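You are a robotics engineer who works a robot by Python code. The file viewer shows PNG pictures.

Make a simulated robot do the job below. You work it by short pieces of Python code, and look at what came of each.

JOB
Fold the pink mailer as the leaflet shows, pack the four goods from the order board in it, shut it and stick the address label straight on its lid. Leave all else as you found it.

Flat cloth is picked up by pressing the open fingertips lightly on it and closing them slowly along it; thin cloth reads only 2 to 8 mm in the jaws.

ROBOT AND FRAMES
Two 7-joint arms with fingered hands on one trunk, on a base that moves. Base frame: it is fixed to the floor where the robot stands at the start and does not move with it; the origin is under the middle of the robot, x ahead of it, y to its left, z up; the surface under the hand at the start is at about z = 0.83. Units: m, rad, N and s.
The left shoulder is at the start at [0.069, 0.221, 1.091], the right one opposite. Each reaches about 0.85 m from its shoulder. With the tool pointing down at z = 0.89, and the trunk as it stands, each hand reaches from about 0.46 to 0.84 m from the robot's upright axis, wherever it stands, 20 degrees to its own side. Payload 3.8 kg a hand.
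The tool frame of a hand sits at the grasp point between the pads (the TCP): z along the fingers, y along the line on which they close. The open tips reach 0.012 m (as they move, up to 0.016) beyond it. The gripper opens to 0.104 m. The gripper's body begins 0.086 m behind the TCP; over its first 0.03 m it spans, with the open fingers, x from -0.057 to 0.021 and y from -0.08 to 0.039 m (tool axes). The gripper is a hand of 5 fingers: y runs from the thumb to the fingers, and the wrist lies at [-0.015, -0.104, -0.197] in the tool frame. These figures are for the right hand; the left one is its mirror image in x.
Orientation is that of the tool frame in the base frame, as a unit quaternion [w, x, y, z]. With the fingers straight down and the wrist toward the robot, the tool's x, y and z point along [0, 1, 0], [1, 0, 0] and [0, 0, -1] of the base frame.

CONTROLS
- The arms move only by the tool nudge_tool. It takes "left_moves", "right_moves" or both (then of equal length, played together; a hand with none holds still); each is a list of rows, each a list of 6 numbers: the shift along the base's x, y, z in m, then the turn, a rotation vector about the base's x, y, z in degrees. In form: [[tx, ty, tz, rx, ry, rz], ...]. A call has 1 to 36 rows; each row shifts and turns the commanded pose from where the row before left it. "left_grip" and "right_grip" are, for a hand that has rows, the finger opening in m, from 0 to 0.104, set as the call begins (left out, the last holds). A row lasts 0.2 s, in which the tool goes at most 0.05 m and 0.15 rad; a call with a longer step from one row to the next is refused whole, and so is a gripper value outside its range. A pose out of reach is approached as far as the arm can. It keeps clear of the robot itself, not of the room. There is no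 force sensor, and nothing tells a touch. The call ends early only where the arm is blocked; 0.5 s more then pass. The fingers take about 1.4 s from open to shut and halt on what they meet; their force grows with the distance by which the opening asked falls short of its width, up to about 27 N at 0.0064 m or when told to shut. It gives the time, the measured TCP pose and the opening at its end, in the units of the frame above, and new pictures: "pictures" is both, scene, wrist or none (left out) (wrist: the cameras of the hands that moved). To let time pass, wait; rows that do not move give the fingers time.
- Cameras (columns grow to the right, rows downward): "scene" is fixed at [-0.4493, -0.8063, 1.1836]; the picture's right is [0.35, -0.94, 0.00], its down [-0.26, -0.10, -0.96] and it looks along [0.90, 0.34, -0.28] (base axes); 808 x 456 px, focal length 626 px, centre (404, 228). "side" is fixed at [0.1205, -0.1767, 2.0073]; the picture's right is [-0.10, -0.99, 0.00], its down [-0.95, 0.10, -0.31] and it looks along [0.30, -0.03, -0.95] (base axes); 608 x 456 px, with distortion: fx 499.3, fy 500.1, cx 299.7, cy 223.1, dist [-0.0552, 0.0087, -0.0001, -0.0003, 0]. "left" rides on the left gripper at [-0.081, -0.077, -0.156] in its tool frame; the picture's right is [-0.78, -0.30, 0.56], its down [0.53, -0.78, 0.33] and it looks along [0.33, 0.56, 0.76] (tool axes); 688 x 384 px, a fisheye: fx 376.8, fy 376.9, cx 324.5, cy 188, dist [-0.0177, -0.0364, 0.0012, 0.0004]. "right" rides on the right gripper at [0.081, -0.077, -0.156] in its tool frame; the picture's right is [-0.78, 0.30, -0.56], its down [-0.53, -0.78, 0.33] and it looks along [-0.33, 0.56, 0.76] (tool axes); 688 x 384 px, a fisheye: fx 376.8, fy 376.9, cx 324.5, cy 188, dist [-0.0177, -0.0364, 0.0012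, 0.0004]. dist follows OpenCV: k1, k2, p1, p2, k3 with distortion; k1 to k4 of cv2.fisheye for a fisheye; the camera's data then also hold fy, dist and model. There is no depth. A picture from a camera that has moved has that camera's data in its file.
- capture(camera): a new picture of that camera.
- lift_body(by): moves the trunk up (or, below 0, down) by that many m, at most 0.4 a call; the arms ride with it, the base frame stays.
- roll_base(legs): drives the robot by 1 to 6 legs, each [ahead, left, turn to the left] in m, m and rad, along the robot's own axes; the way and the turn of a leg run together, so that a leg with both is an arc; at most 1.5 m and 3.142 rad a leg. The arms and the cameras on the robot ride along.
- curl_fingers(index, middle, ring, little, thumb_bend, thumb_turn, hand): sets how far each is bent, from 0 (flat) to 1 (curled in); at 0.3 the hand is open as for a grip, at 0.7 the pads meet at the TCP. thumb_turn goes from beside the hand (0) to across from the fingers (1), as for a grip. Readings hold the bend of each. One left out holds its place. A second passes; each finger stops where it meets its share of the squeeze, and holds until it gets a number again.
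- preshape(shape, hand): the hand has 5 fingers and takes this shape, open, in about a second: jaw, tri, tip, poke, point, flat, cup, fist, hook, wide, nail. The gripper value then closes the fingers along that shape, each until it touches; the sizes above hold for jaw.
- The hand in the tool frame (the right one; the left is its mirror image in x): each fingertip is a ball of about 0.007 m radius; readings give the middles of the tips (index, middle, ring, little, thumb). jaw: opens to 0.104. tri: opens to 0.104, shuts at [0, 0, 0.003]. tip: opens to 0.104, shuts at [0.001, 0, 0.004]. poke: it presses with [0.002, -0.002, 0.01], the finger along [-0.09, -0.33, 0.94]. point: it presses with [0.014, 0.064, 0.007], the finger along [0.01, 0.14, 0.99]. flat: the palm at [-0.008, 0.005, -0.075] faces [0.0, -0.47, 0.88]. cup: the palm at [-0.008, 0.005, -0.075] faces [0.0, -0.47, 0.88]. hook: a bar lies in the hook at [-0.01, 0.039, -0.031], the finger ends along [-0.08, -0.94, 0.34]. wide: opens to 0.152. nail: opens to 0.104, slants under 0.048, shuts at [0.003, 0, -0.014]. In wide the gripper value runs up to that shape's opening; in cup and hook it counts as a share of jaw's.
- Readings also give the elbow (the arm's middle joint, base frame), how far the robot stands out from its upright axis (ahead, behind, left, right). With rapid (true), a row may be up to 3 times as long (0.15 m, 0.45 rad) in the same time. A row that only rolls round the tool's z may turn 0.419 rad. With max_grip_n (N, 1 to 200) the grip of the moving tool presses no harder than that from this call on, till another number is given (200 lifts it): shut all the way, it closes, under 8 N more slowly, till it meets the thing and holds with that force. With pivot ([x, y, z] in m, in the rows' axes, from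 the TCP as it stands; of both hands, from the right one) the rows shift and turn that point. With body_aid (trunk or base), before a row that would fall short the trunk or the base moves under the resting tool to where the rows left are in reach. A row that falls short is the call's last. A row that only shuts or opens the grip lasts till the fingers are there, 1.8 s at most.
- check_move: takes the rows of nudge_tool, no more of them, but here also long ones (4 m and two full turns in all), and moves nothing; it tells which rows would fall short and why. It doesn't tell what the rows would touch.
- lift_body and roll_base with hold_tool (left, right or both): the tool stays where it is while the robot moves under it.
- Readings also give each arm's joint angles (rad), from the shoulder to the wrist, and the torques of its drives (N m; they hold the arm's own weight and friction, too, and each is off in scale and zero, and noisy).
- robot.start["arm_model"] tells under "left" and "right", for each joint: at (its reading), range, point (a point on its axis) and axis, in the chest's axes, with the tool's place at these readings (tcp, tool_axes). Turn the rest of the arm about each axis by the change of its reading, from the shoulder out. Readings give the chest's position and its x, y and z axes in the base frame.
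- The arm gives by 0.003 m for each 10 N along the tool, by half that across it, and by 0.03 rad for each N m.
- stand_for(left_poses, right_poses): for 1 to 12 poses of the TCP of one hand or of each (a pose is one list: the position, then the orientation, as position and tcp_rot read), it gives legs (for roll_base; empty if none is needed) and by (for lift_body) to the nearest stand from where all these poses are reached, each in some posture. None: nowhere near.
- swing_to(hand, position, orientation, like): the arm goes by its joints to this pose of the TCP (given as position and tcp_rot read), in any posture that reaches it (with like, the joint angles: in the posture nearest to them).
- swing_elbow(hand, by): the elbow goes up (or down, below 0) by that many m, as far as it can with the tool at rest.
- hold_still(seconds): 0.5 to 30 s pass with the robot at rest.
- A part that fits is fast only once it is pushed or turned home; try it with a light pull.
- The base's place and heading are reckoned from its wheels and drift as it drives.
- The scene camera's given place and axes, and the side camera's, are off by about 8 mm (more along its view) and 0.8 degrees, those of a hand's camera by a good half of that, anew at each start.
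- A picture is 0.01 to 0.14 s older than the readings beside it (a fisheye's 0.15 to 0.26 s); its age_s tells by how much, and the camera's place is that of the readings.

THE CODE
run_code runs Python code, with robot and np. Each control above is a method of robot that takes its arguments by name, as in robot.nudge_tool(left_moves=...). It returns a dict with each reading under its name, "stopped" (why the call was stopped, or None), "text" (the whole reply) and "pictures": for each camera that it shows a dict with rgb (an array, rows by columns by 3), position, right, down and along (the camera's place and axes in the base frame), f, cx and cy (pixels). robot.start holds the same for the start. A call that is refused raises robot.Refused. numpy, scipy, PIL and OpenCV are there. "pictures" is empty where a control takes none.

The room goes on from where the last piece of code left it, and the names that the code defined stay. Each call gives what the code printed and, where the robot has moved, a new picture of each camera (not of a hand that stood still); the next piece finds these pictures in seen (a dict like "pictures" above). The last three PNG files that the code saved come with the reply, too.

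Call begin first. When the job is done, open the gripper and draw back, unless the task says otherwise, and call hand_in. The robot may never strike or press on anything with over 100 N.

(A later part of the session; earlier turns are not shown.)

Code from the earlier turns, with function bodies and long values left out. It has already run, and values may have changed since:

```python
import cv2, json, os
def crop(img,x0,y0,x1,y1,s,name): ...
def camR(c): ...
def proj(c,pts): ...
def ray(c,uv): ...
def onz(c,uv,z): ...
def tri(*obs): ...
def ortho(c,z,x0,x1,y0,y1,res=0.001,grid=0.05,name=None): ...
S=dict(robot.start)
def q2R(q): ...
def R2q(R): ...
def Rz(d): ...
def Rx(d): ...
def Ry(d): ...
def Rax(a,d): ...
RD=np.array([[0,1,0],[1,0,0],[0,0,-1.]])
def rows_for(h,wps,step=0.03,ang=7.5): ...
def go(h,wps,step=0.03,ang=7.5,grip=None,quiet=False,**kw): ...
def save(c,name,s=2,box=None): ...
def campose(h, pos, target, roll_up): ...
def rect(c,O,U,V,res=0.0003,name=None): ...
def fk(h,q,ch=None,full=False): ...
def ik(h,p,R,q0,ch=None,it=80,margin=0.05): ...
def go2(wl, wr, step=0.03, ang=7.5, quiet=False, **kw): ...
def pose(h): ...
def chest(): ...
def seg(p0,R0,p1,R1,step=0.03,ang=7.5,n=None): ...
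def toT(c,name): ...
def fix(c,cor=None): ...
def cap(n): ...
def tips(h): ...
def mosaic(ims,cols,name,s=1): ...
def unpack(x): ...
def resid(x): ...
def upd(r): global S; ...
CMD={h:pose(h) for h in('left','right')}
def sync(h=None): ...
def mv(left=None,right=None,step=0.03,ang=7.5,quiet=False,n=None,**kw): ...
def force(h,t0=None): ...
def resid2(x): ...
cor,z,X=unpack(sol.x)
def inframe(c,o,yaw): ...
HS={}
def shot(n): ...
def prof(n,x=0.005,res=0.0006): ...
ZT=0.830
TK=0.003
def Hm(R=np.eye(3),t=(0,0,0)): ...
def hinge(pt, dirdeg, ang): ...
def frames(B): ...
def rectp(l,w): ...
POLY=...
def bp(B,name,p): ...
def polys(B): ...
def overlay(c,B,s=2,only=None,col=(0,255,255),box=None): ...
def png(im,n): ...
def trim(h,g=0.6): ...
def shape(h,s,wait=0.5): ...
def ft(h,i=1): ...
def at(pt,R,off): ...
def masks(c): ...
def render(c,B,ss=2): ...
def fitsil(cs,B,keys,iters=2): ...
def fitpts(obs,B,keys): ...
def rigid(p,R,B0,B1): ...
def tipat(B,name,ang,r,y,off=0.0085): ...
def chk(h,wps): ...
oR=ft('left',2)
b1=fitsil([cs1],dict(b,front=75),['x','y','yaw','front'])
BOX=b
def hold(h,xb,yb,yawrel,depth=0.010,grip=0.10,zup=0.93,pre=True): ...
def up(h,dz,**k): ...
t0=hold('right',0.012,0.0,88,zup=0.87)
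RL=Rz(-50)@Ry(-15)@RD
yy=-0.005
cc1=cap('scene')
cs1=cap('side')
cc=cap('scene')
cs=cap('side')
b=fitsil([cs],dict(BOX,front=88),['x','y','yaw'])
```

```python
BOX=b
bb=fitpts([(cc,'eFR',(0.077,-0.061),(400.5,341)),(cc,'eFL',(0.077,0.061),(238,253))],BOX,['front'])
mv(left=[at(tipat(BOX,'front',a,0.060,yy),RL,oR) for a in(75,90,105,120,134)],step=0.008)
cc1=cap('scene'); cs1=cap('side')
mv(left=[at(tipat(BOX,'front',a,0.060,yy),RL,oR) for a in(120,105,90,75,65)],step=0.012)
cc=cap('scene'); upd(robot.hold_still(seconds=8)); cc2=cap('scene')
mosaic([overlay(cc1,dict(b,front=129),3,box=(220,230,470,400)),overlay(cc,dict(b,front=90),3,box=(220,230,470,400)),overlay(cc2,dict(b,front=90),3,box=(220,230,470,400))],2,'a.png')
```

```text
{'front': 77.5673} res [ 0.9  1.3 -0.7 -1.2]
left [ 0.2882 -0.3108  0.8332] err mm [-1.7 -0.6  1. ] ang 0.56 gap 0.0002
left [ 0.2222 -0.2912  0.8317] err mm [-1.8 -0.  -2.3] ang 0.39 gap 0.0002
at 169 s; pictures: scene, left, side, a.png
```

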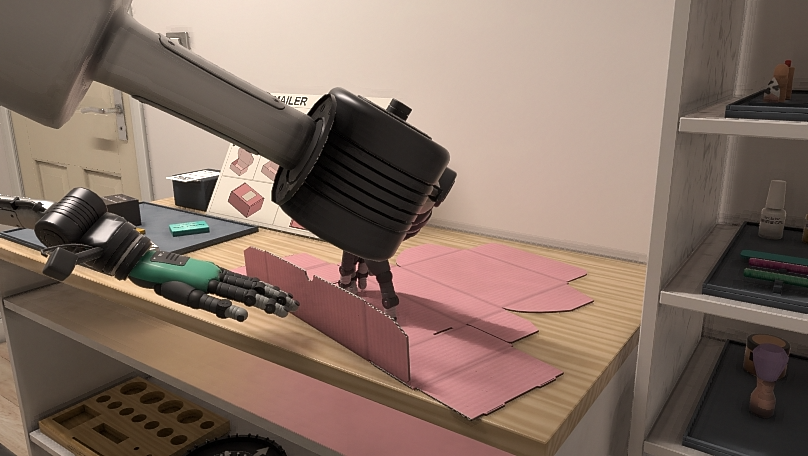

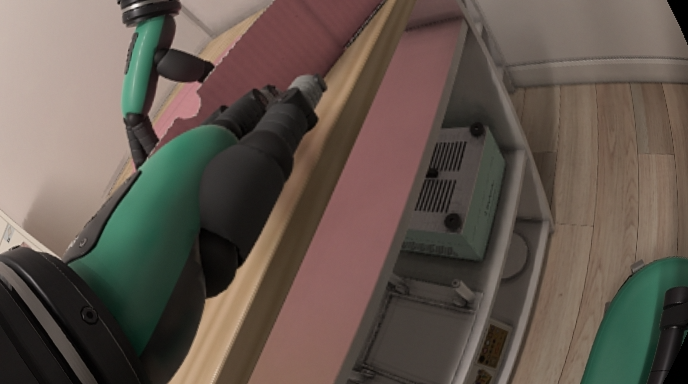

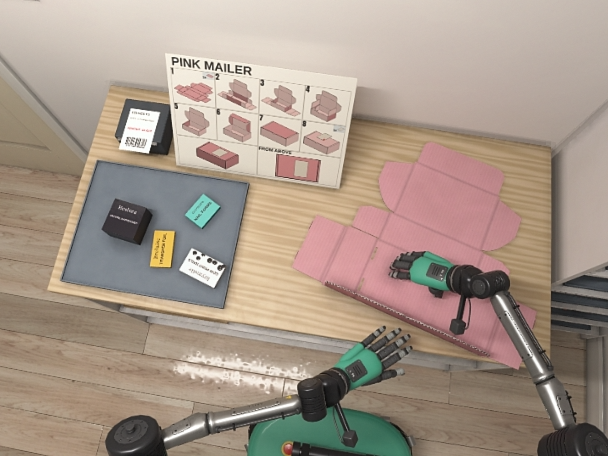

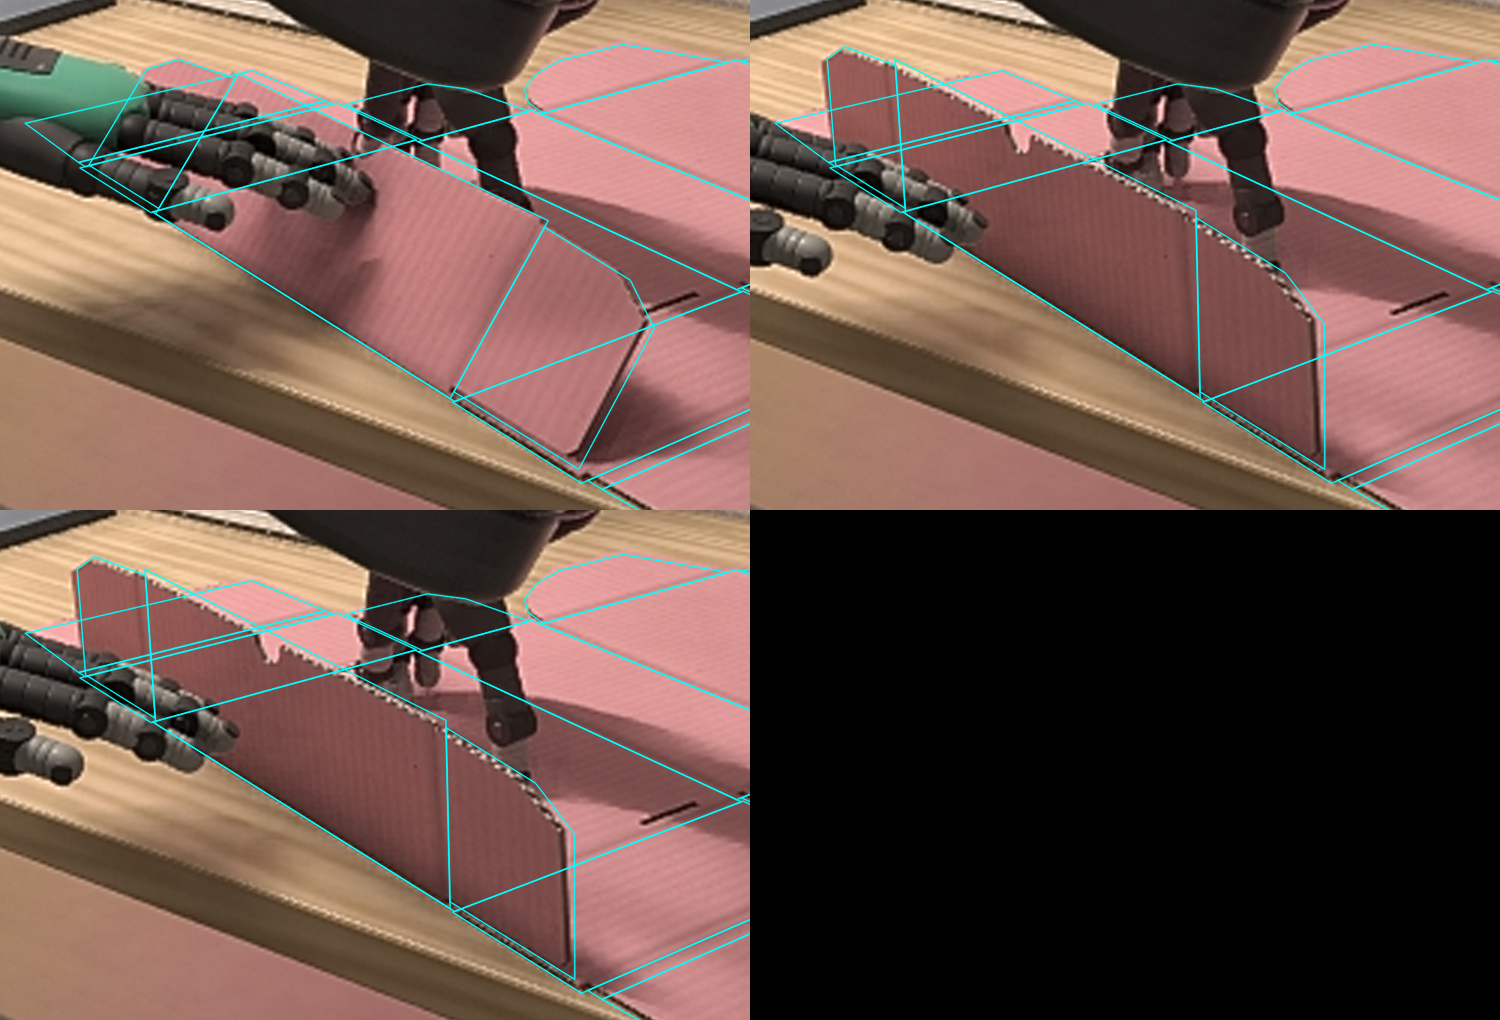

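```python
BOX['front']=89
KN=np.array([[0.008,0.031,-0.080],[-0.011,0.036,-0.078],[-0.029,0.031,-0.081],[-0.046,0.022,-0.087],[0.002,-0.027,-0.097]])
FL=[0.0905,0.098,0.0935,0.080,0.103]
SH={n:HS[n]['rtips'].copy() for n in HS}
SH['flat']=np.array([[0.012,0.0962,-0.0245],[-0.0106,0.1062,-0.0195],[-0.0326,0.0988,-0.0241],[-0.0545,0.0757,-0.0363],[0.041,0.057,-0.0466]])
def jawtips(g):
    y=g/2+0.0075
    return np.array([[0.006,y,0.0035],[-0.011,y,0.004],[-0.0275,y,0.0],[-0.043,y,-0.013-0.05*g],[0,-y,0.002]])
def handsph(h,T):
    """T: fingertips as of the right hand"""
    out=[]
    for i,n in enumerate(('index','middle','ring','little','thumb')):
        k=KN[i]; t=np.array(T[i]); d=np.linalg.norm(t-k); e=(t-k)/d; L=max(FL[i],d*1.0005)
        b=np.cross(e,[1.,0,0]) if i<4 else np.cross([1.,0,0],e)
        if i==4 and t[1]>0.01 and t[0]>0.03: b=np.array([1.,-0.3,0.3]); b=b-e*(b@e)
        b/=np.linalg.norm(b)
        a=np.linspace(0.01,3,300); a=a[np.argmin(np.abs(np.sin(a)/a-d/L))]; Rr=L/(2*a)
        for s in np.linspace(0,1,11):
            ph=-a+2*a*s; p=(k+t)/2+e*Rr*np.sin(ph)+b*Rr*(np.cos(ph)-np.cos(a))
            r=(0.010-0.003*s) if i<4 else (0.014 if s<0.4 else 0.011-0.004*(s-0.4)/0.6)
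            out.append((n+('_tip' if s>0.85 else ''),p,r))
    for i in range(4):
        for s in np.linspace(0.15,1,6): out.append(('palm',KN[i]*(1-s)+s*np.array([0.0-0.01*i,-0.04,-0.12]),0.014))
    out.append(('flange',np.array([-0.015,-0.056,-0.137]),0.032)); out.append(('flange',np.array([-0.015,-0.078,-0.165]),0.032))
    out.append(('wrist',np.array([-0.015,-0.104,-0.197]),0.035)); out.append(('wrist',np.array([-0.015,-0.137,-0.241]),0.052))
    for s in np.linspace(0,1,4): out.append(('cam',np.array([0.02+0.061*s,-0.08,-0.162]),0.009))
    out.append(('cam',np.array([0.086,-0.085,-0.166]),0.026))
    P_=np.array([o[1] for o in out]); 
    if h=='left': P_[:,0]*=-1
    return [o[0] for o in out],P_,np.array([o[2] for o in out])
def curT(h):
    T=np.array(S[h+'_fingertips']).copy()
    if h=='left': T[:,0]*=-1
    return T
def mir(h,v):
    v=np.array(v,float).copy()
    if h=='left': v[...,0]*=-1
    return v
def dpoly(Pl,poly):
    poly=np.array(poly); q=Pl[:,:2]; dmin=np.full(len(q),9.); ins=np.zeros(len(q),bool)
    for i in range(len(poly)):
        a,b=poly[i],poly[(i+1)%len(poly)]; ab=b-a; t=np.clip((q-a)@ab/(ab@ab),0,1); dmin=np.minimum(dmin,np.linalg.norm(q-a-t[:,None]*ab,axis=1))
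        if abs(ab[1])>1e-12: ins^=((a[1]>q[:,1])!=(b[1]>q[:,1]))&(q[:,0]<a[0]+(q[:,1]-a[1])*ab[0]/ab[1])
    return np.hypot(np.where(ins,0,dmin),Pl[:,2])
def dbox(Pw,lo,hi): return np.linalg.norm(np.maximum(0,np.maximum(np.array(lo)-Pw,Pw-np.array(hi))),axis=1)
ENV={'table':([0.272,-0.705,0.795],[0.845,0.495,0.830]),'shelf':([0.44,-1.3,0],[0.9,-0.707,2]),'wall':([0.845,-1,0],[1,1,2]),'board':([0.30,0.062,0.8],[0.62,0.47,0.842]),
     'goods':([0.33,0.08,0.8],[0.57,0.28,0.865]),'goodsB':([0.42,0.28,0.8],[0.52,0.39,0.91]),'disp':([0.64,0.28,0.8],[0.81,0.42,0.92])}
LF=Hm(Ry(-60),(0.639,-0.163,0.831))
def world(h,p,R,T):
    n,P_,r=handsph(h,T); return n,p+P_@R.T,r
def clear(h,p,R,T,B,thr=0.006,other=None,skip=()):
    n,Pw,r=world(h,p,R,T); F=frames(B); D={}
    for k,poly in POLY.items():
        D[k]=dpoly((Pw-F[k][:3,3])@F[k][:3,:3],poly)-r-TK/2
    for k,(lo,hi) in ENV.items(): D[k]=dbox(Pw,lo,hi)-r
    D['leaflet']=dpoly((Pw-LF[:3,3])@LF[:3,:3],[(0,0),(0.303,0),(0.303,0.42),(0,0.42)])-r-0.002
    if other is not None:
        n2,P2,r2=world(*other); D['other']=(np.linalg.norm(Pw[:,None]-P2[None],axis=2)-r2[None]).min(1)-r-0.015
    res={}
    for k,d in D.items():
        if k in skip: continue
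        for i in np.where(d<thr)[0]:
            key=n[i]+'/'+k; res[key]=min(res.get(key,9),round(float(d[i])*1000))
    return res
def view(items,B,name=None,s=1100,c=None):
    # three orthographic views about the box: top, from the right, from the front
    c=np.array([B['x']+0.03,B['y'],0.97]) if c is None else np.array(c); ims=[]
    for ax in(([0,-1,0],[-1,0,0]),([1,0,0],[0,0,-1]),([0,-1,0],[0,0,-1])):
        A=np.array(ax,float); im=np.full((520,660,3),255,np.uint8); f=lambda P_:(np.atleast_2d(P_)-c)@A.T*s*0.8+[330,260]
        if ax[1][2]: cv2.line(im,(0,int(f([0,0,ZT])[0,1])),(660,int(f([0,0,ZT])[0,1])),(150,100,0),1)
        for h,p,R,T in items:
            n,Pw,r=world(h,p,R,T)
            for q,rr in zip(f(Pw),r): cv2.circle(im,(int(q[0]),int(q[1])),int(rr*s*0.8),(0,160,0) if h=='left' else(0,80,255),1,cv2.LINE_AA)
        for k,v in polys(B).items(): cv2.polylines(im,[f(v).astype(np.int32)],True,(255,0,80),1,cv2.LINE_AA)
        ims.append(im)
    if name: mosaic(ims,3,name,0.8)
    return ims
cs=cap('side')
im=cv2.resize(cs['rgb'],None,fx=3,fy=3,interpolation=cv2.INTER_CUBIC)
for h in('left','right'):
    n,Pw,r=world(h,*pose(h),curT(h))
    for q,rr,pw in zip(proj(cs,Pw),r,Pw): cv2.circle(im,(int(q[0]*3+1),int(q[1]*3+1)),int(rr*500*3/np.linalg.norm(pw-cs['position'])),(255,255,0),1,cv2.LINE_AA)
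    P_,R_,pts,axs=fk(h,S[h+'_joint angles'],None,True); print(h,((pts-P_)@R_)[4:],axs[4:]@R_)
png(im[650:1368,780:1700],'a.png')
```

```text
left [[ 0.0876 -0.3029 -0.2683]
 [ 0.0149 -0.1044 -0.1973]
 [ 0.015  -0.0714 -0.1533]] [[ 0.3257 -0.8903 -0.3183]
 [-0.8473 -0.4244  0.3198]
 [-0.     -0.6019 -0.7987]]
right [[ 0.1298 -0.2696 -0.2362]
 [-0.0149 -0.1044 -0.1973]
 [-0.015  -0.0713 -0.1534]] [[-0.6488  0.7408  0.1741]
 [-0.6003 -0.6388  0.4813]
 [ 0.      0.6017  0.7986]]
at 171 s; pictures: a.png
```

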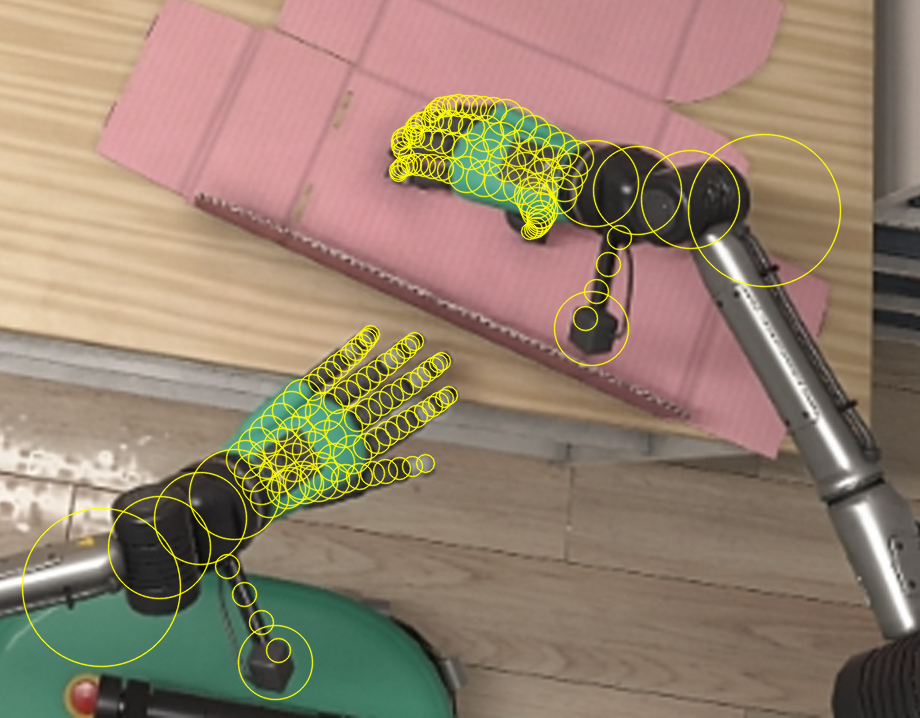

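```python
_hs=handsph
def handsph(h,T):
    n,P_,r=_hs(h,T); i=[k for k,a in enumerate(n) if a=='wrist']; r[i[0]]=0.046
    keep=[k for k in range(len(n)) if k!=i[1]]; r[[k for k,a in enumerate(n) if a=='cam'][-1]]=0.023
    return [n[k] for k in keep],P_[keep],r[keep]
mv(left=[(CMD['left'][0]+[-0.02,0.04,0.03],None),([0.30,-0.08,0.99],Rz(-45)@RD)]); trim('left')
up('right',0.12); trim('right')
Rg=Rz(BOX['yaw'])@RD; pg=bp(BOX,'front',(0.045,0.035))
print(clear('right',pg,Rg,jawtips(0.05),BOX))
mv(right=[(pg+[0,0,0.085],Rg),(pg,Rg)],right_grip=0.05); trim('right')
mv(right=[(None,None)],right_grip=0.0,max_grip_n=20)
B1=dict(BOX,x=0.372,y=-0.372,yaw=-6)
pr,Rr=rigid(*CMD['right'],BOX,B1)
mv(right=[(pr,Rr)],step=0.008,ang=1.5)
cs=cap('side'); BOX=fitsil([cs],B1,['x','y','yaw']); png(overlay(cs,BOX,3,box=(280,120,580,400)),'a.png')
```

```text
left [ 0.2986 -0.0818  0.9885] err mm [-1.4 -1.8 -1.5] ang 0.36 gap 0.0002
{}
right [ 0.326  -0.3876  0.8764] err mm [ 0.3 -1.8 -0.1] ang 0.29 gap 0.0496
right [ 0.3261 -0.3874  0.8766] err mm [ 0.2 -0.6  0.2] ang 0.11 gap 0.0
right [ 0.2892 -0.4006  0.8778] err mm [-0.1 -1.1  1.4] ang 0.32 gap 0.0
{'x': 0.3753, 'y': -0.3822, 'yaw': -14.1988} it 13 err 319.2
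at 186 s; pictures: scene, right, left, side, a.png
```

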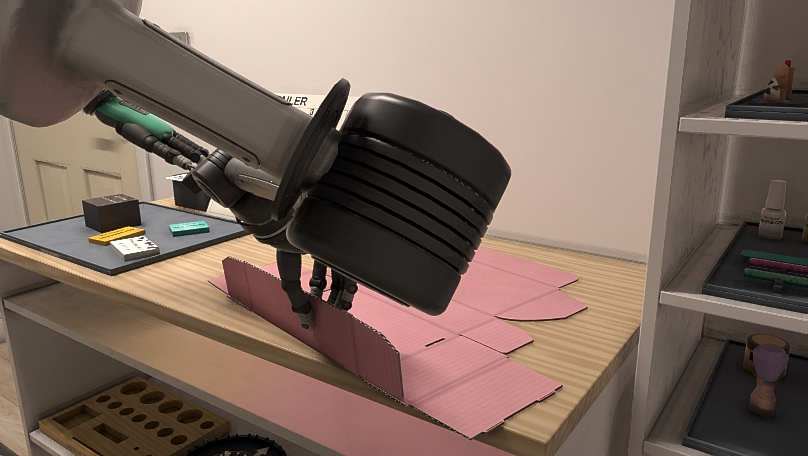

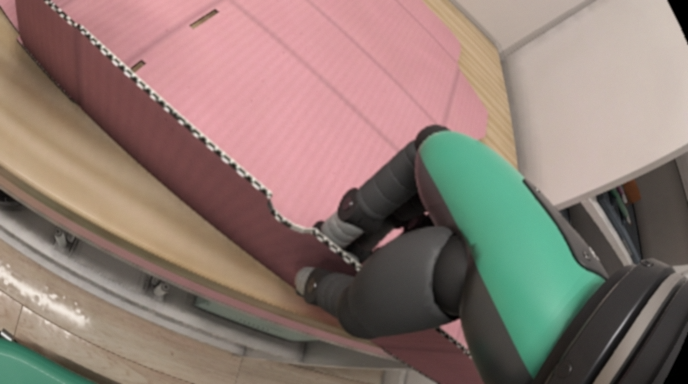

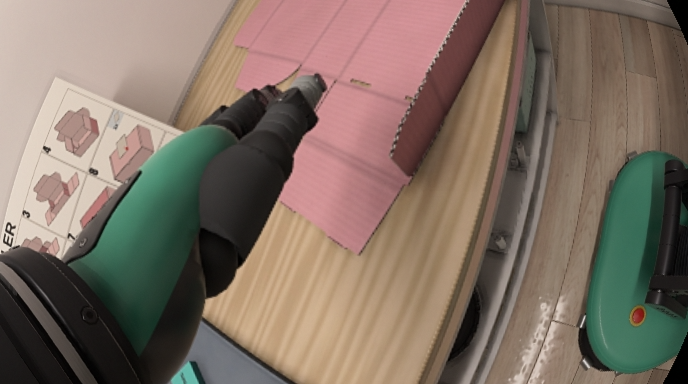

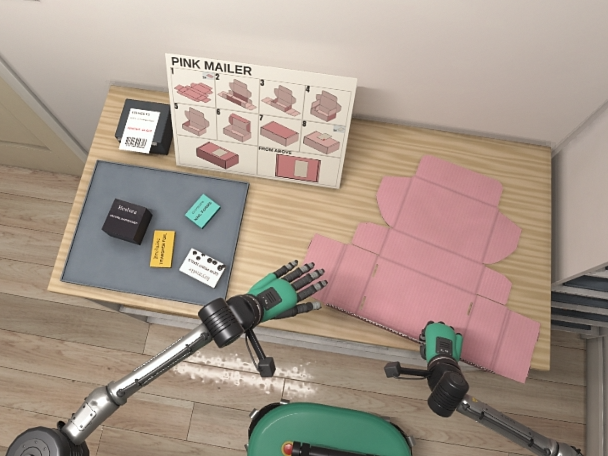

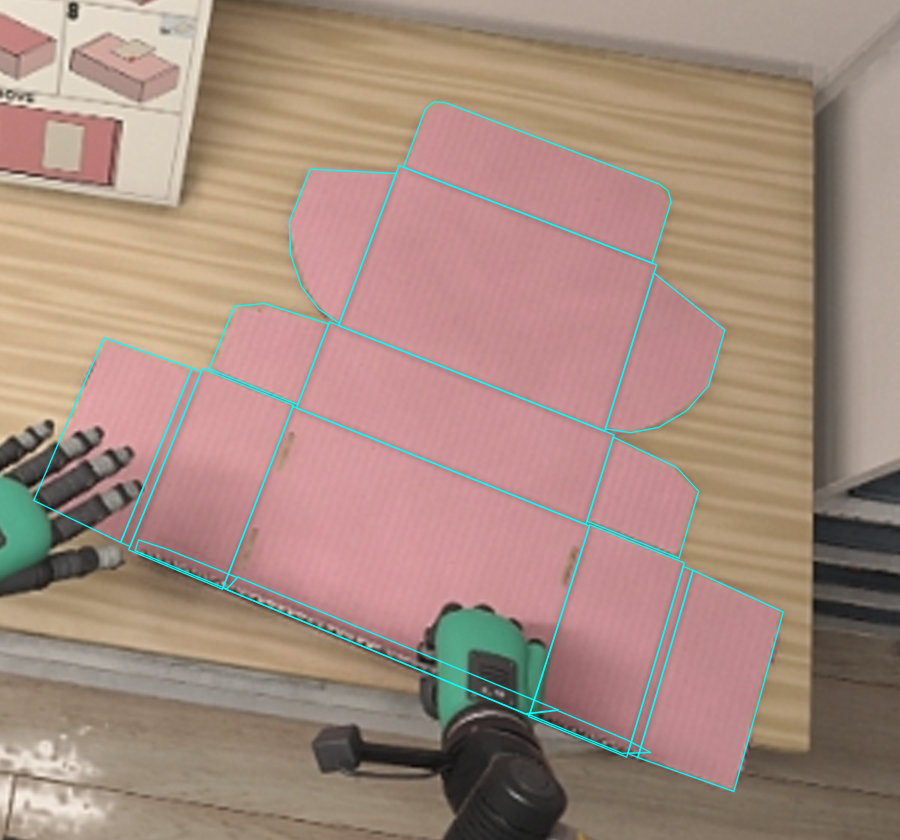

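```python
mv(right=[(None,None)],right_grip=0.05,max_grip_n=200)
up('right',0.10)
mv(right=[([0.30,-0.48,1.02],Rz(20)@Ry(5)@RD)],left=[([0.33,-0.08,1.02],Rz(-20)@Ry(5)@RD)])
shape('left','jaw',0)
cl0=cap('left'); cr0=cap('right')
r=upd(robot.roll_base(legs=[[0.10,0,0]])); print(S['robot x, y, heading'],S['stands out'])
r=upd(robot.lift_body(by=-0.04)); sync(); print(chest()[0],pose('left')[0],pose('right')[0])
cl=cap('left'); cr=cap('right'); cs=cap('side')
BOX=fitsil([cs],BOX,['x','y','yaw'])
for c in(cl0,cr0,cl,cr): fitsil([c],BOX,['x','y','yaw'])
mosaic([overlay(cl,BOX,1),overlay(cr,BOX,1)],2,'a.png')
```

```text
right [ 0.2882 -0.4006  0.877 ] err mm [-1.2 -1.1  0.6] ang 0.27 gap 0.0493
left [ 0.3332 -0.0787  1.0207] err mm [3.2 1.3 0.7] ang 0.08 gap 0.0002
right [ 0.2974 -0.4819  1.0211] err mm [-2.6 -1.9  1.1] ang 0.56 gap 0.0496
[-0.0987, -0.2585, -0.274] [0.539, 0.367, 0.552, 0.562]
[-0.0377 -0.2744  1.2102] [ 0.4312 -0.0809  0.9807] [ 0.3954 -0.4851  0.9828]
{'x': 0.375, 'y': -0.3838, 'yaw': -13.9547} it 2 err 277.5
{'x': 0.3739, 'y': -0.3852, 'yaw': -14.35} it 2 err 813.5
{'x': 0.3768, 'y': -0.3807, 'yaw': -14.3395} it 2 err 1569.3
{'x': 0.3635, 'y': -0.3824, 'yaw': -16.0532} it 10 err 1650.7
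{'x': 0.3639, 'y': -0.3774, 'yaw': -15.1534} it 20 err 2849.1
at 195 s; pictures: scene, right, left, side, a.png
```

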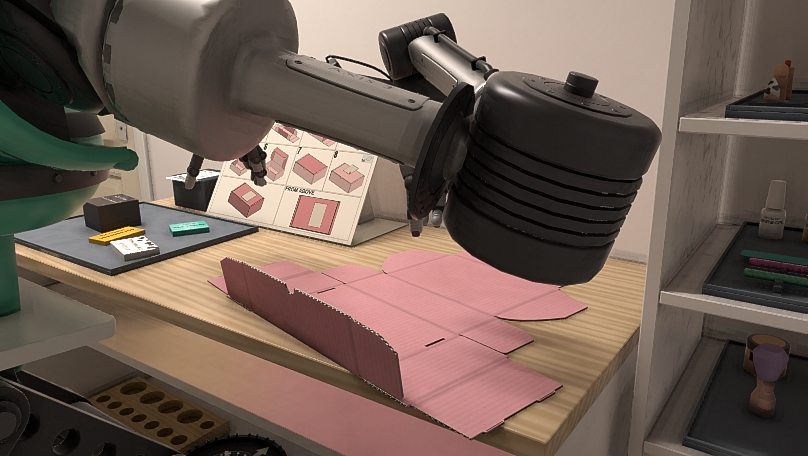

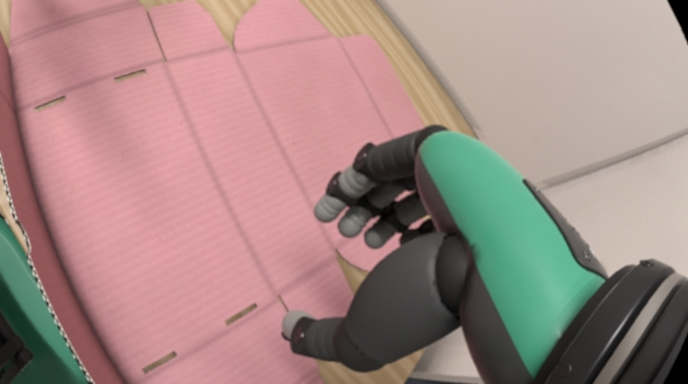

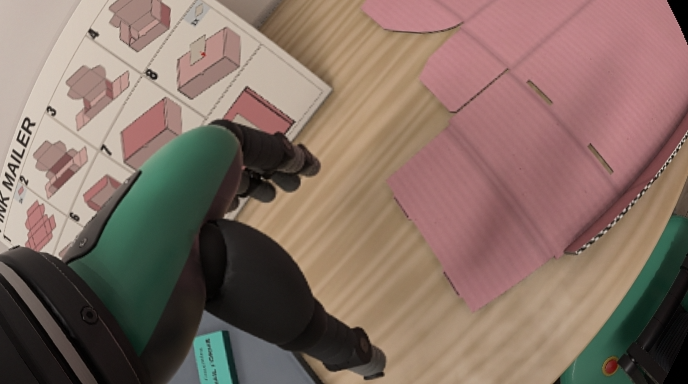

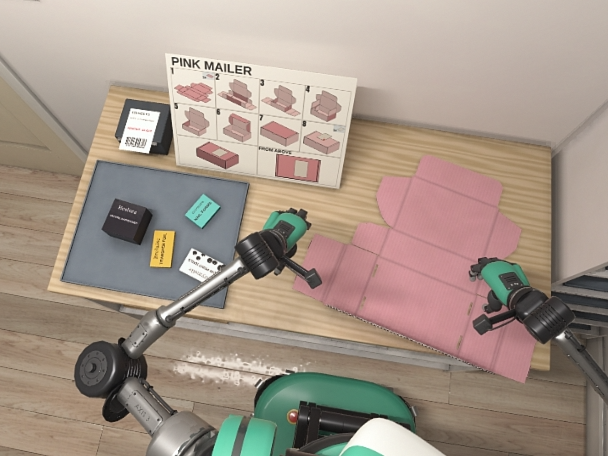

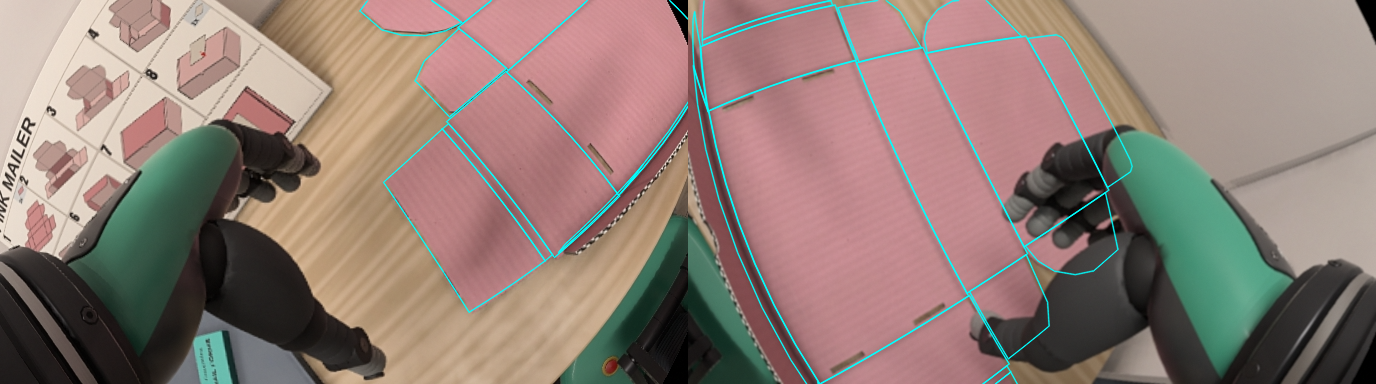

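```python
S1=(0.042,0.120,0.0015);S2=(-0.042,0.120,0.0015);S3=(0.042,-0.120,0.0015);S4=(-0.042,-0.120,0.0015)
print('leaflet corner',onz(cl,(332,90),X['G'][2]),X['G'])
bl=fitpts([(cl,'floor',S1,(539,91)),(cl,'floor',S2,(600,158)),(cl,'inL',(0.076,-0.073),(388,184)),(cl,'inL',(0.076,0.073),(474,311))],BOX,['x','y','yaw'])
br=fitpts([(cr,'floor',S1,(130,74)),(cr,'floor',S2,(50,103)),(cr,'floor',S3,(241,314)),(cr,'floor',S4,(160,362))],BOX,['x','y','yaw'])
b=fitsil([cl],bl,['front']); b=fitsil([cr],br,['front'])
save(cl,'a.png',3,box=(340,0,688,330))
```

```text
leaflet corner [[ 0.6401 -0.1659  0.8327]] [ 0.6406 -0.1639  0.8327]
{'x': 0.3734, 'y': -0.3862, 'yaw': -13.4775} res [ 0.3  0.3  0.9 -1.3 -1.5 -1.  -0.1  1.8]
{'x': 0.3701, 'y': -0.3834, 'yaw': -13.8274} res [ 0.2  1.4  0.2  0.5 -0.1 -0.6 -0.4 -0.7]
{'front': 81.7818} it 4 err 840.9
{'front': 82.0022} it 24 err 1034.2
at 195 s; pictures: a.png
```

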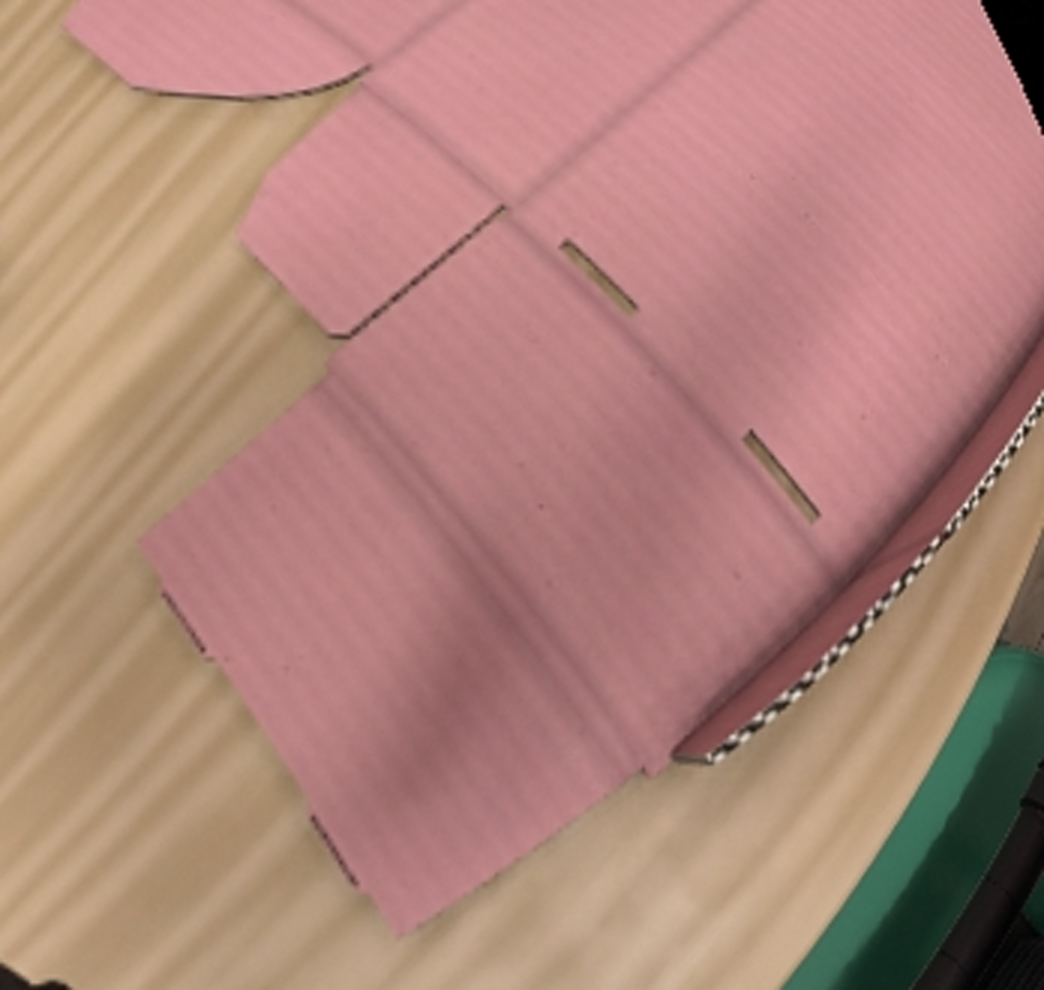

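```python
BOX.update(x=0.3725,y=-0.385,yaw=-13.7,front=82)
shape('left','nail',0.5); mv(left=[(None,None)],left_grip=0.045); trim('left')
upd(robot.curl_fingers(index=0.95,hand='left')); upd(robot.hold_still(seconds=0.5))
TN=curT('left'); print(TN,S['left_bend'])
oT=ft('left',4)
def reach(h,wps,q=None):
    q=np.array(S[h+'_joint angles']) if q is None else q; out=[]
    for p,R in wps:
        q,e=ik(h,p,R,q); out.append(round(e*1000))
    return out,q.round(2)
Rh=Rz(BOX['yaw']+55)@RD; ph=bp(BOX,'floor',(0.0,-0.02)); ph[2]=0.844
for yw in(-60,-70):
    Rn=Rz(BOX['yaw']+yw)@RD; dn=Rn[:,1]
    e=bp(BOX,'floor',(0.213,0.178)); e[2]=ZT+0.008
    pin=at(e+dn*0.012,Rn,oT)
    def withlid(pr,a,B=BOX):
        M=frames(dict(B,back=a))['back']@np.linalg.inv(frames(dict(B,back=0))['back']); return (M[:3,:3]@pr[0]+M[:3,3],M[:3,:3]@pr[1])
    path=[at(e-dn*0.02,Rn,oT),pin]+[withlid(pin,a) for a in(20,40,60,80,100)]
    print(yw,reach('left',path))
    for w,a in zip(path,(0,0,20,40,60,80,100)): print(a,clear('left',*w,TN,dict(BOX,back=a),other=('right',ph,Rh,jawtips(0.1))))
print(clear('right',ph,Rh,jawtips(0.1),dict(BOX,back=95,lid=10)))
view([('left',*path[-2],TN),('right',ph,Rh,jawtips(0.1))],dict(BOX,back=80),'a.png');
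```

```text
left [ 0.4293 -0.0808  0.9817] err mm [-1.9  0.1  1. ] ang 0.0 gap 0.0457
[[ 0.0046 -0.0086 -0.0444]
 [-0.0079 -0.0042 -0.0467]
 [-0.0248 -0.0067 -0.0543]
 [-0.0361 -0.0081 -0.0619]
 [ 0.0008 -0.0295 -0.0154]] [0.92, 0.93, 0.95, 0.96, 0.4, 1.0]
-60 ([29, 48, 34, 100, 152, 188, 234], array([ 1.05,  0.04,  0.3 ,  0.08,  1.84, -1.71, -2.95]))
0 {'thumb_tip/table': 1}
0 {'thumb_tip/wingL': -2, 'thumb_tip/table': 1}
20 {'thumb_tip/wingL': -2}
40 {'thumb_tip/wingL': -2}
60 {'thumb_tip/wingL': -2}
80 {'thumb_tip/wingL': -2, 'cam/eFL': -6}
100 {'thumb_tip/wingL': -2, 'cam/eFL': -23, 'cam/sideL': -14, 'cam/table': -11}
-70 ([45, 57, 26, 93, 150, 193, 251], array([ 1.12,  0.06,  0.09,  0.08,  1.85, -1.63, -2.95]))
0 {'thumb_tip/table': 1}
0 {'thumb_tip/wingL': -2, 'thumb_tip/table': 1}
20 {'thumb_tip/wingL': -2}
40 {'thumb_tip/wingL': -2}
60 {'thumb_tip/wingL': -2}
80 {'thumb_tip/wingL': -2, 'cam/eFL': -5}
100 {'thumb_tip/wingL': -2, 'cam/eFL': -23, 'cam/sideL': -13, 'cam/spL': -5, 'cam/inL': 2, 'cam/table': -10}
{'index_tip/floor': 1, 'middle_tip/floor': 0, 'ring_tip/floor': 4, 'thumb_tip/floor': 2, 'little/back': -2, 'little_tip/back': -1, 'little/lid': 1, 'palm/lid': 6, 'index_tip/table': 4, 'middle_tip/table': 3, 'thumb_tip/table': 5}
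at 200 s; pictures: scene, left, side, a.png
```

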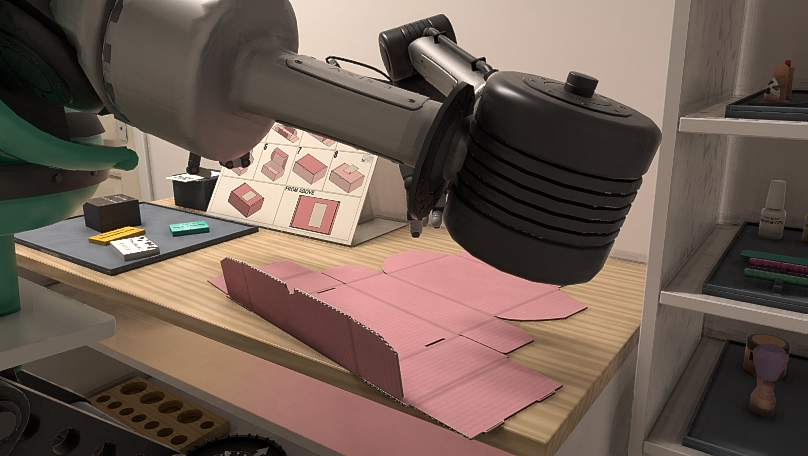

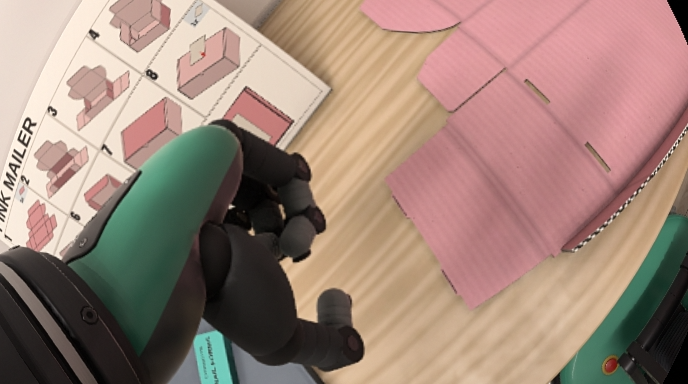

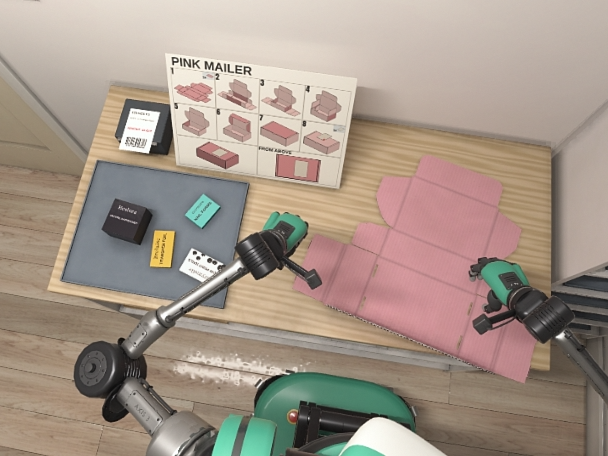

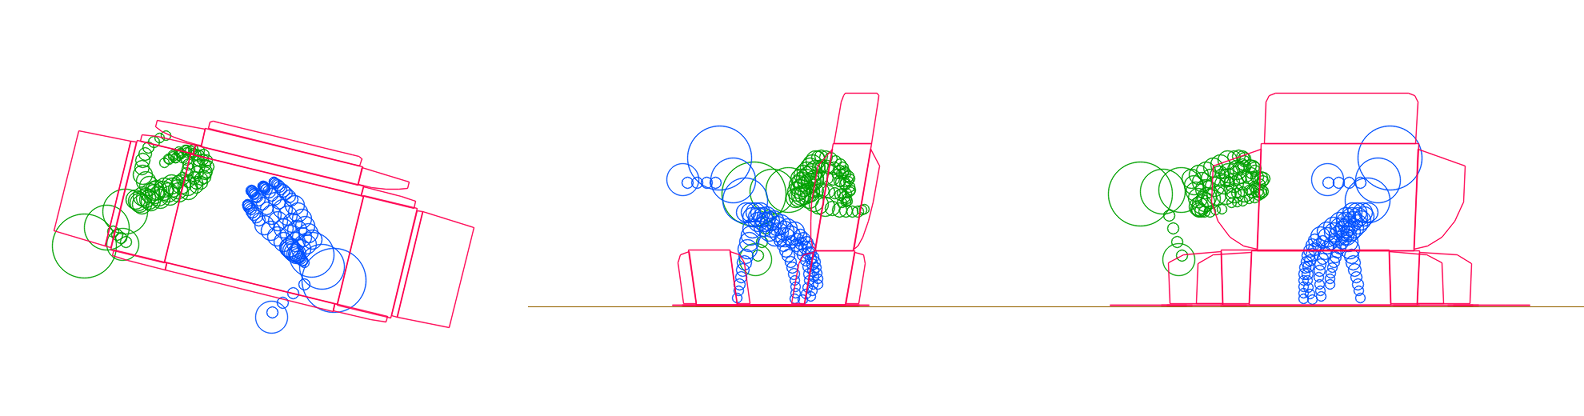

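```python
for el in(0.05,0.3,0.6,1.0):
    q=np.array(S['left_joint angles']); q[3]=el; P_,R_,pts,axs=fk('left',q,None,True); print(el,np.linalg.norm(pts[5]-pts[1]).round(3),pts[1])
def lidpath(yw,rate,e_b,angs,depth=0.012):
    Rn=Rz(BOX['yaw']+yw)@RD; dn=Rn[:,1]
    e=bp(BOX,'floor',e_b); e[2]=ZT+0.008; out=[at(e-dn*0.02+[0,0,0.03],Rn,oT),at(e+dn*depth,Rn,oT)]
    for a in angs:
        M=frames(dict(BOX,back=a))['back']@np.linalg.inv(frames(dict(BOX,back=0))['back'])
        out.append(at(M[:3,:3]@(e+dn*depth)+M[:3,3],Rax(Rz(BOX['yaw'])[:,1],-a*rate)@Rn,oT))
    return out
for yw,rate,eb in((-60,0.6,(0.213,0.178)),(-45,0.6,(0.195,0.168)),(-35,0.7,(0.185,0.161))):
    path=lidpath(yw,rate,eb,(20,40,60,80)); print(yw,rate); chk('left',path)
    for w,a in zip(path,(0,0,20,40,60,80)): print('  ',a,clear('left',*w,TN,dict(BOX,back=a),other=('right',ph,Rh,jawtips(0.1))))
```

```text
0.05 0.621 [ 0.0065 -0.0553  1.207 ]
0.3 0.622 [ 0.0065 -0.0553  1.207 ]
0.6 0.61 [ 0.0065 -0.0553  1.207 ]
1.0 0.573 [ 0.0065 -0.0553  1.207 ]
-60 0.6
['left hand would fall short: row 2, 3, 4 (row 2: the arm is stretched; short by 0.01 m and 0.035 rad; another posture of the arm reaches the last pose; with body_aid the robot looks for a place from which the rows are in reach)']
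   0 {}
   0 {'thumb_tip/wingL': -2, 'thumb_tip/table': 1}
   20 {'thumb_tip/wingL': -2}
   40 {'middle/lid': 4, 'middle/wingL': 2, 'ring/wingL': 4, 'thumb_tip/wingL': -2}
   60 {'middle/lid': -2, 'ring/lid': 5, 'index/wingL': 6, 'middle/wingL': -4, 'ring/wingL': -3, 'little/wingL': 4, 'thumb_tip/wingL': -2}
   80 {'index/lid': 2, 'middle/lid': -8, 'ring/lid': -1, 'index/wingL': 2, 'middle/wingL': -9, 'middle_tip/wingL': 5, 'ring/wingL': -10, 'ring_tip/wingL': 5, 'little/wingL': -5, 'thumb_tip/wingL': -2}
-45 0.6
['every row is in reach']
   0 {}
   0 {'thumb_tip/wingL': -2, 'thumb_tip/table': 1}
   20 {'middle/wingL': 6, 'thumb_tip/wingL': -2}
   40 {'middle/lid': 2, 'middle/wingL': -1, 'ring/wingL': 2, 'thumb_tip/wingL': -2}
   60 {'index/lid': 2, 'middle/lid': -4, 'index/wingL': 1, 'middle/wingL': -8, 'ring/wingL': -6, 'little/wingL': 3, 'thumb_tip/wingL': -2}
   80 {'index/lid': -3, 'middle/lid': -9, 'ring/lid': 5, 'index/wingL': -5, 'middle/wingL': -9, 'middle_tip/wingL': 3, 'ring/wingL': -9, 'ring_tip/wingL': 4, 'little/wingL': -7, 'thumb_tip/wingL': -2}
-35 0.7
['every row is in reach']
   0 {}
   0 {'thumb_tip/wingL': -2, 'thumb_tip/table': 1}
   20 {'thumb_tip/wingL': -2}
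   40 {'middle/wingL': 1, 'thumb_tip/wingL': -2}
   60 {'index/lid': 4, 'middle/lid': 2, 'index/wingL': 3, 'middle/wingL': -4, 'ring/wingL': 0, 'thumb_tip/wingL': -2}
   80 {'index/lid': 0, 'middle/lid': -2, 'index/wingL': -2, 'middle/wingL': -9, 'ring/wingL': -7, 'little/wingL': 3, 'thumb_tip/wingL': -2}
at 200 s; pictures: scene, side
```

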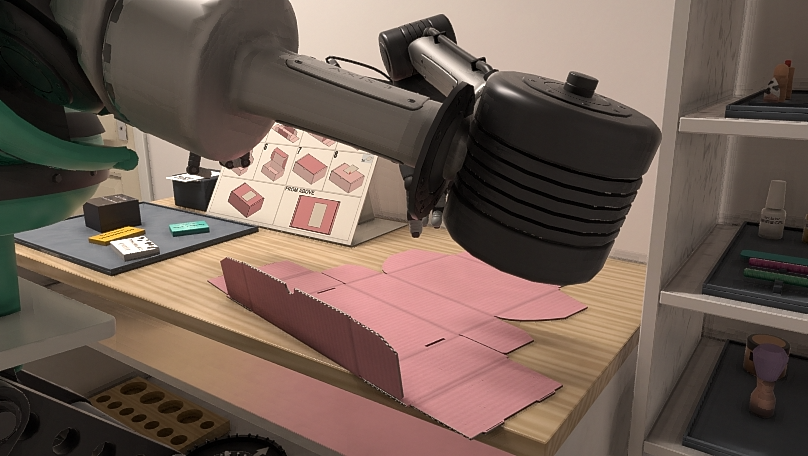

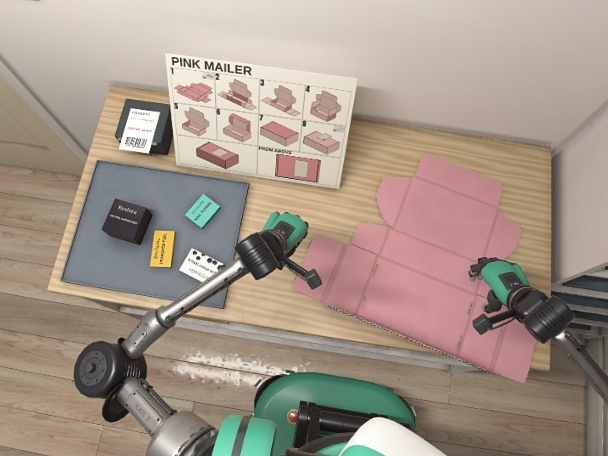

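```python
trim('right')
t0=hold('right',-0.005,-0.02,65,depth=0.009,grip=0.09,zup=0.96)
Rn=Rz(BOX['yaw']-45)@RD; dn=Rn[:,1]
e=bp(BOX,'floor',(0.195,0.168)); e[2]=ZT+0.008
st=e-dn*0.022
mv(left=[at(st+[-0.02,0,0.08],Rn,oT),at(st+[0,0,0.012],Rn,oT)]); trim('left',0.7)
mv(left=[at(st+[0,0,0.008],Rn,oT)]); trim('left',0.4)
t0l=force('left')
for dz in(0.004,0.002,0,-0.002,-0.004):
    mv(left=[at(st+[0,0,dz],Rn,oT)],quiet=True); print(dz,tips('left')[4],force('left',t0l).round(1))
cl=cap('left'); png(overlay(cl,BOX,3,box=(200,100,560,384)),'a.png')
```

```text
right [ 0.3656 -0.4017  0.8421] err mm [2.7 1.6 6.6] ang 0.99 gap 0.0884
hold force [-1.5 -0.6 15.9]
left [ 0.6086 -0.2736  0.8354] err mm [2.2 0.3 0.8] ang 0.18 gap 0.0245
left [ 0.6061 -0.2733  0.8309] err mm [-0.2  0.6  0.3] ang 0.27 gap 0.0245
0.004 [ 0.5897 -0.2498  0.8397] [ 1.1 -0.8 -0.4]
0.002 [ 0.5893 -0.2499  0.8403] [ 1.9 -1.2 -0.7]
0 [ 0.5895 -0.2512  0.8383] [-0.8  1.1  3.7]
-0.002 [ 0.5915 -0.2514  0.8386] [-2.2  1.9  6.6]
-0.004 [ 0.5916 -0.2511  0.8384] [-2.3  1.1  8.4]
at 211 s; pictures: scene, right, left, side, a.png
```

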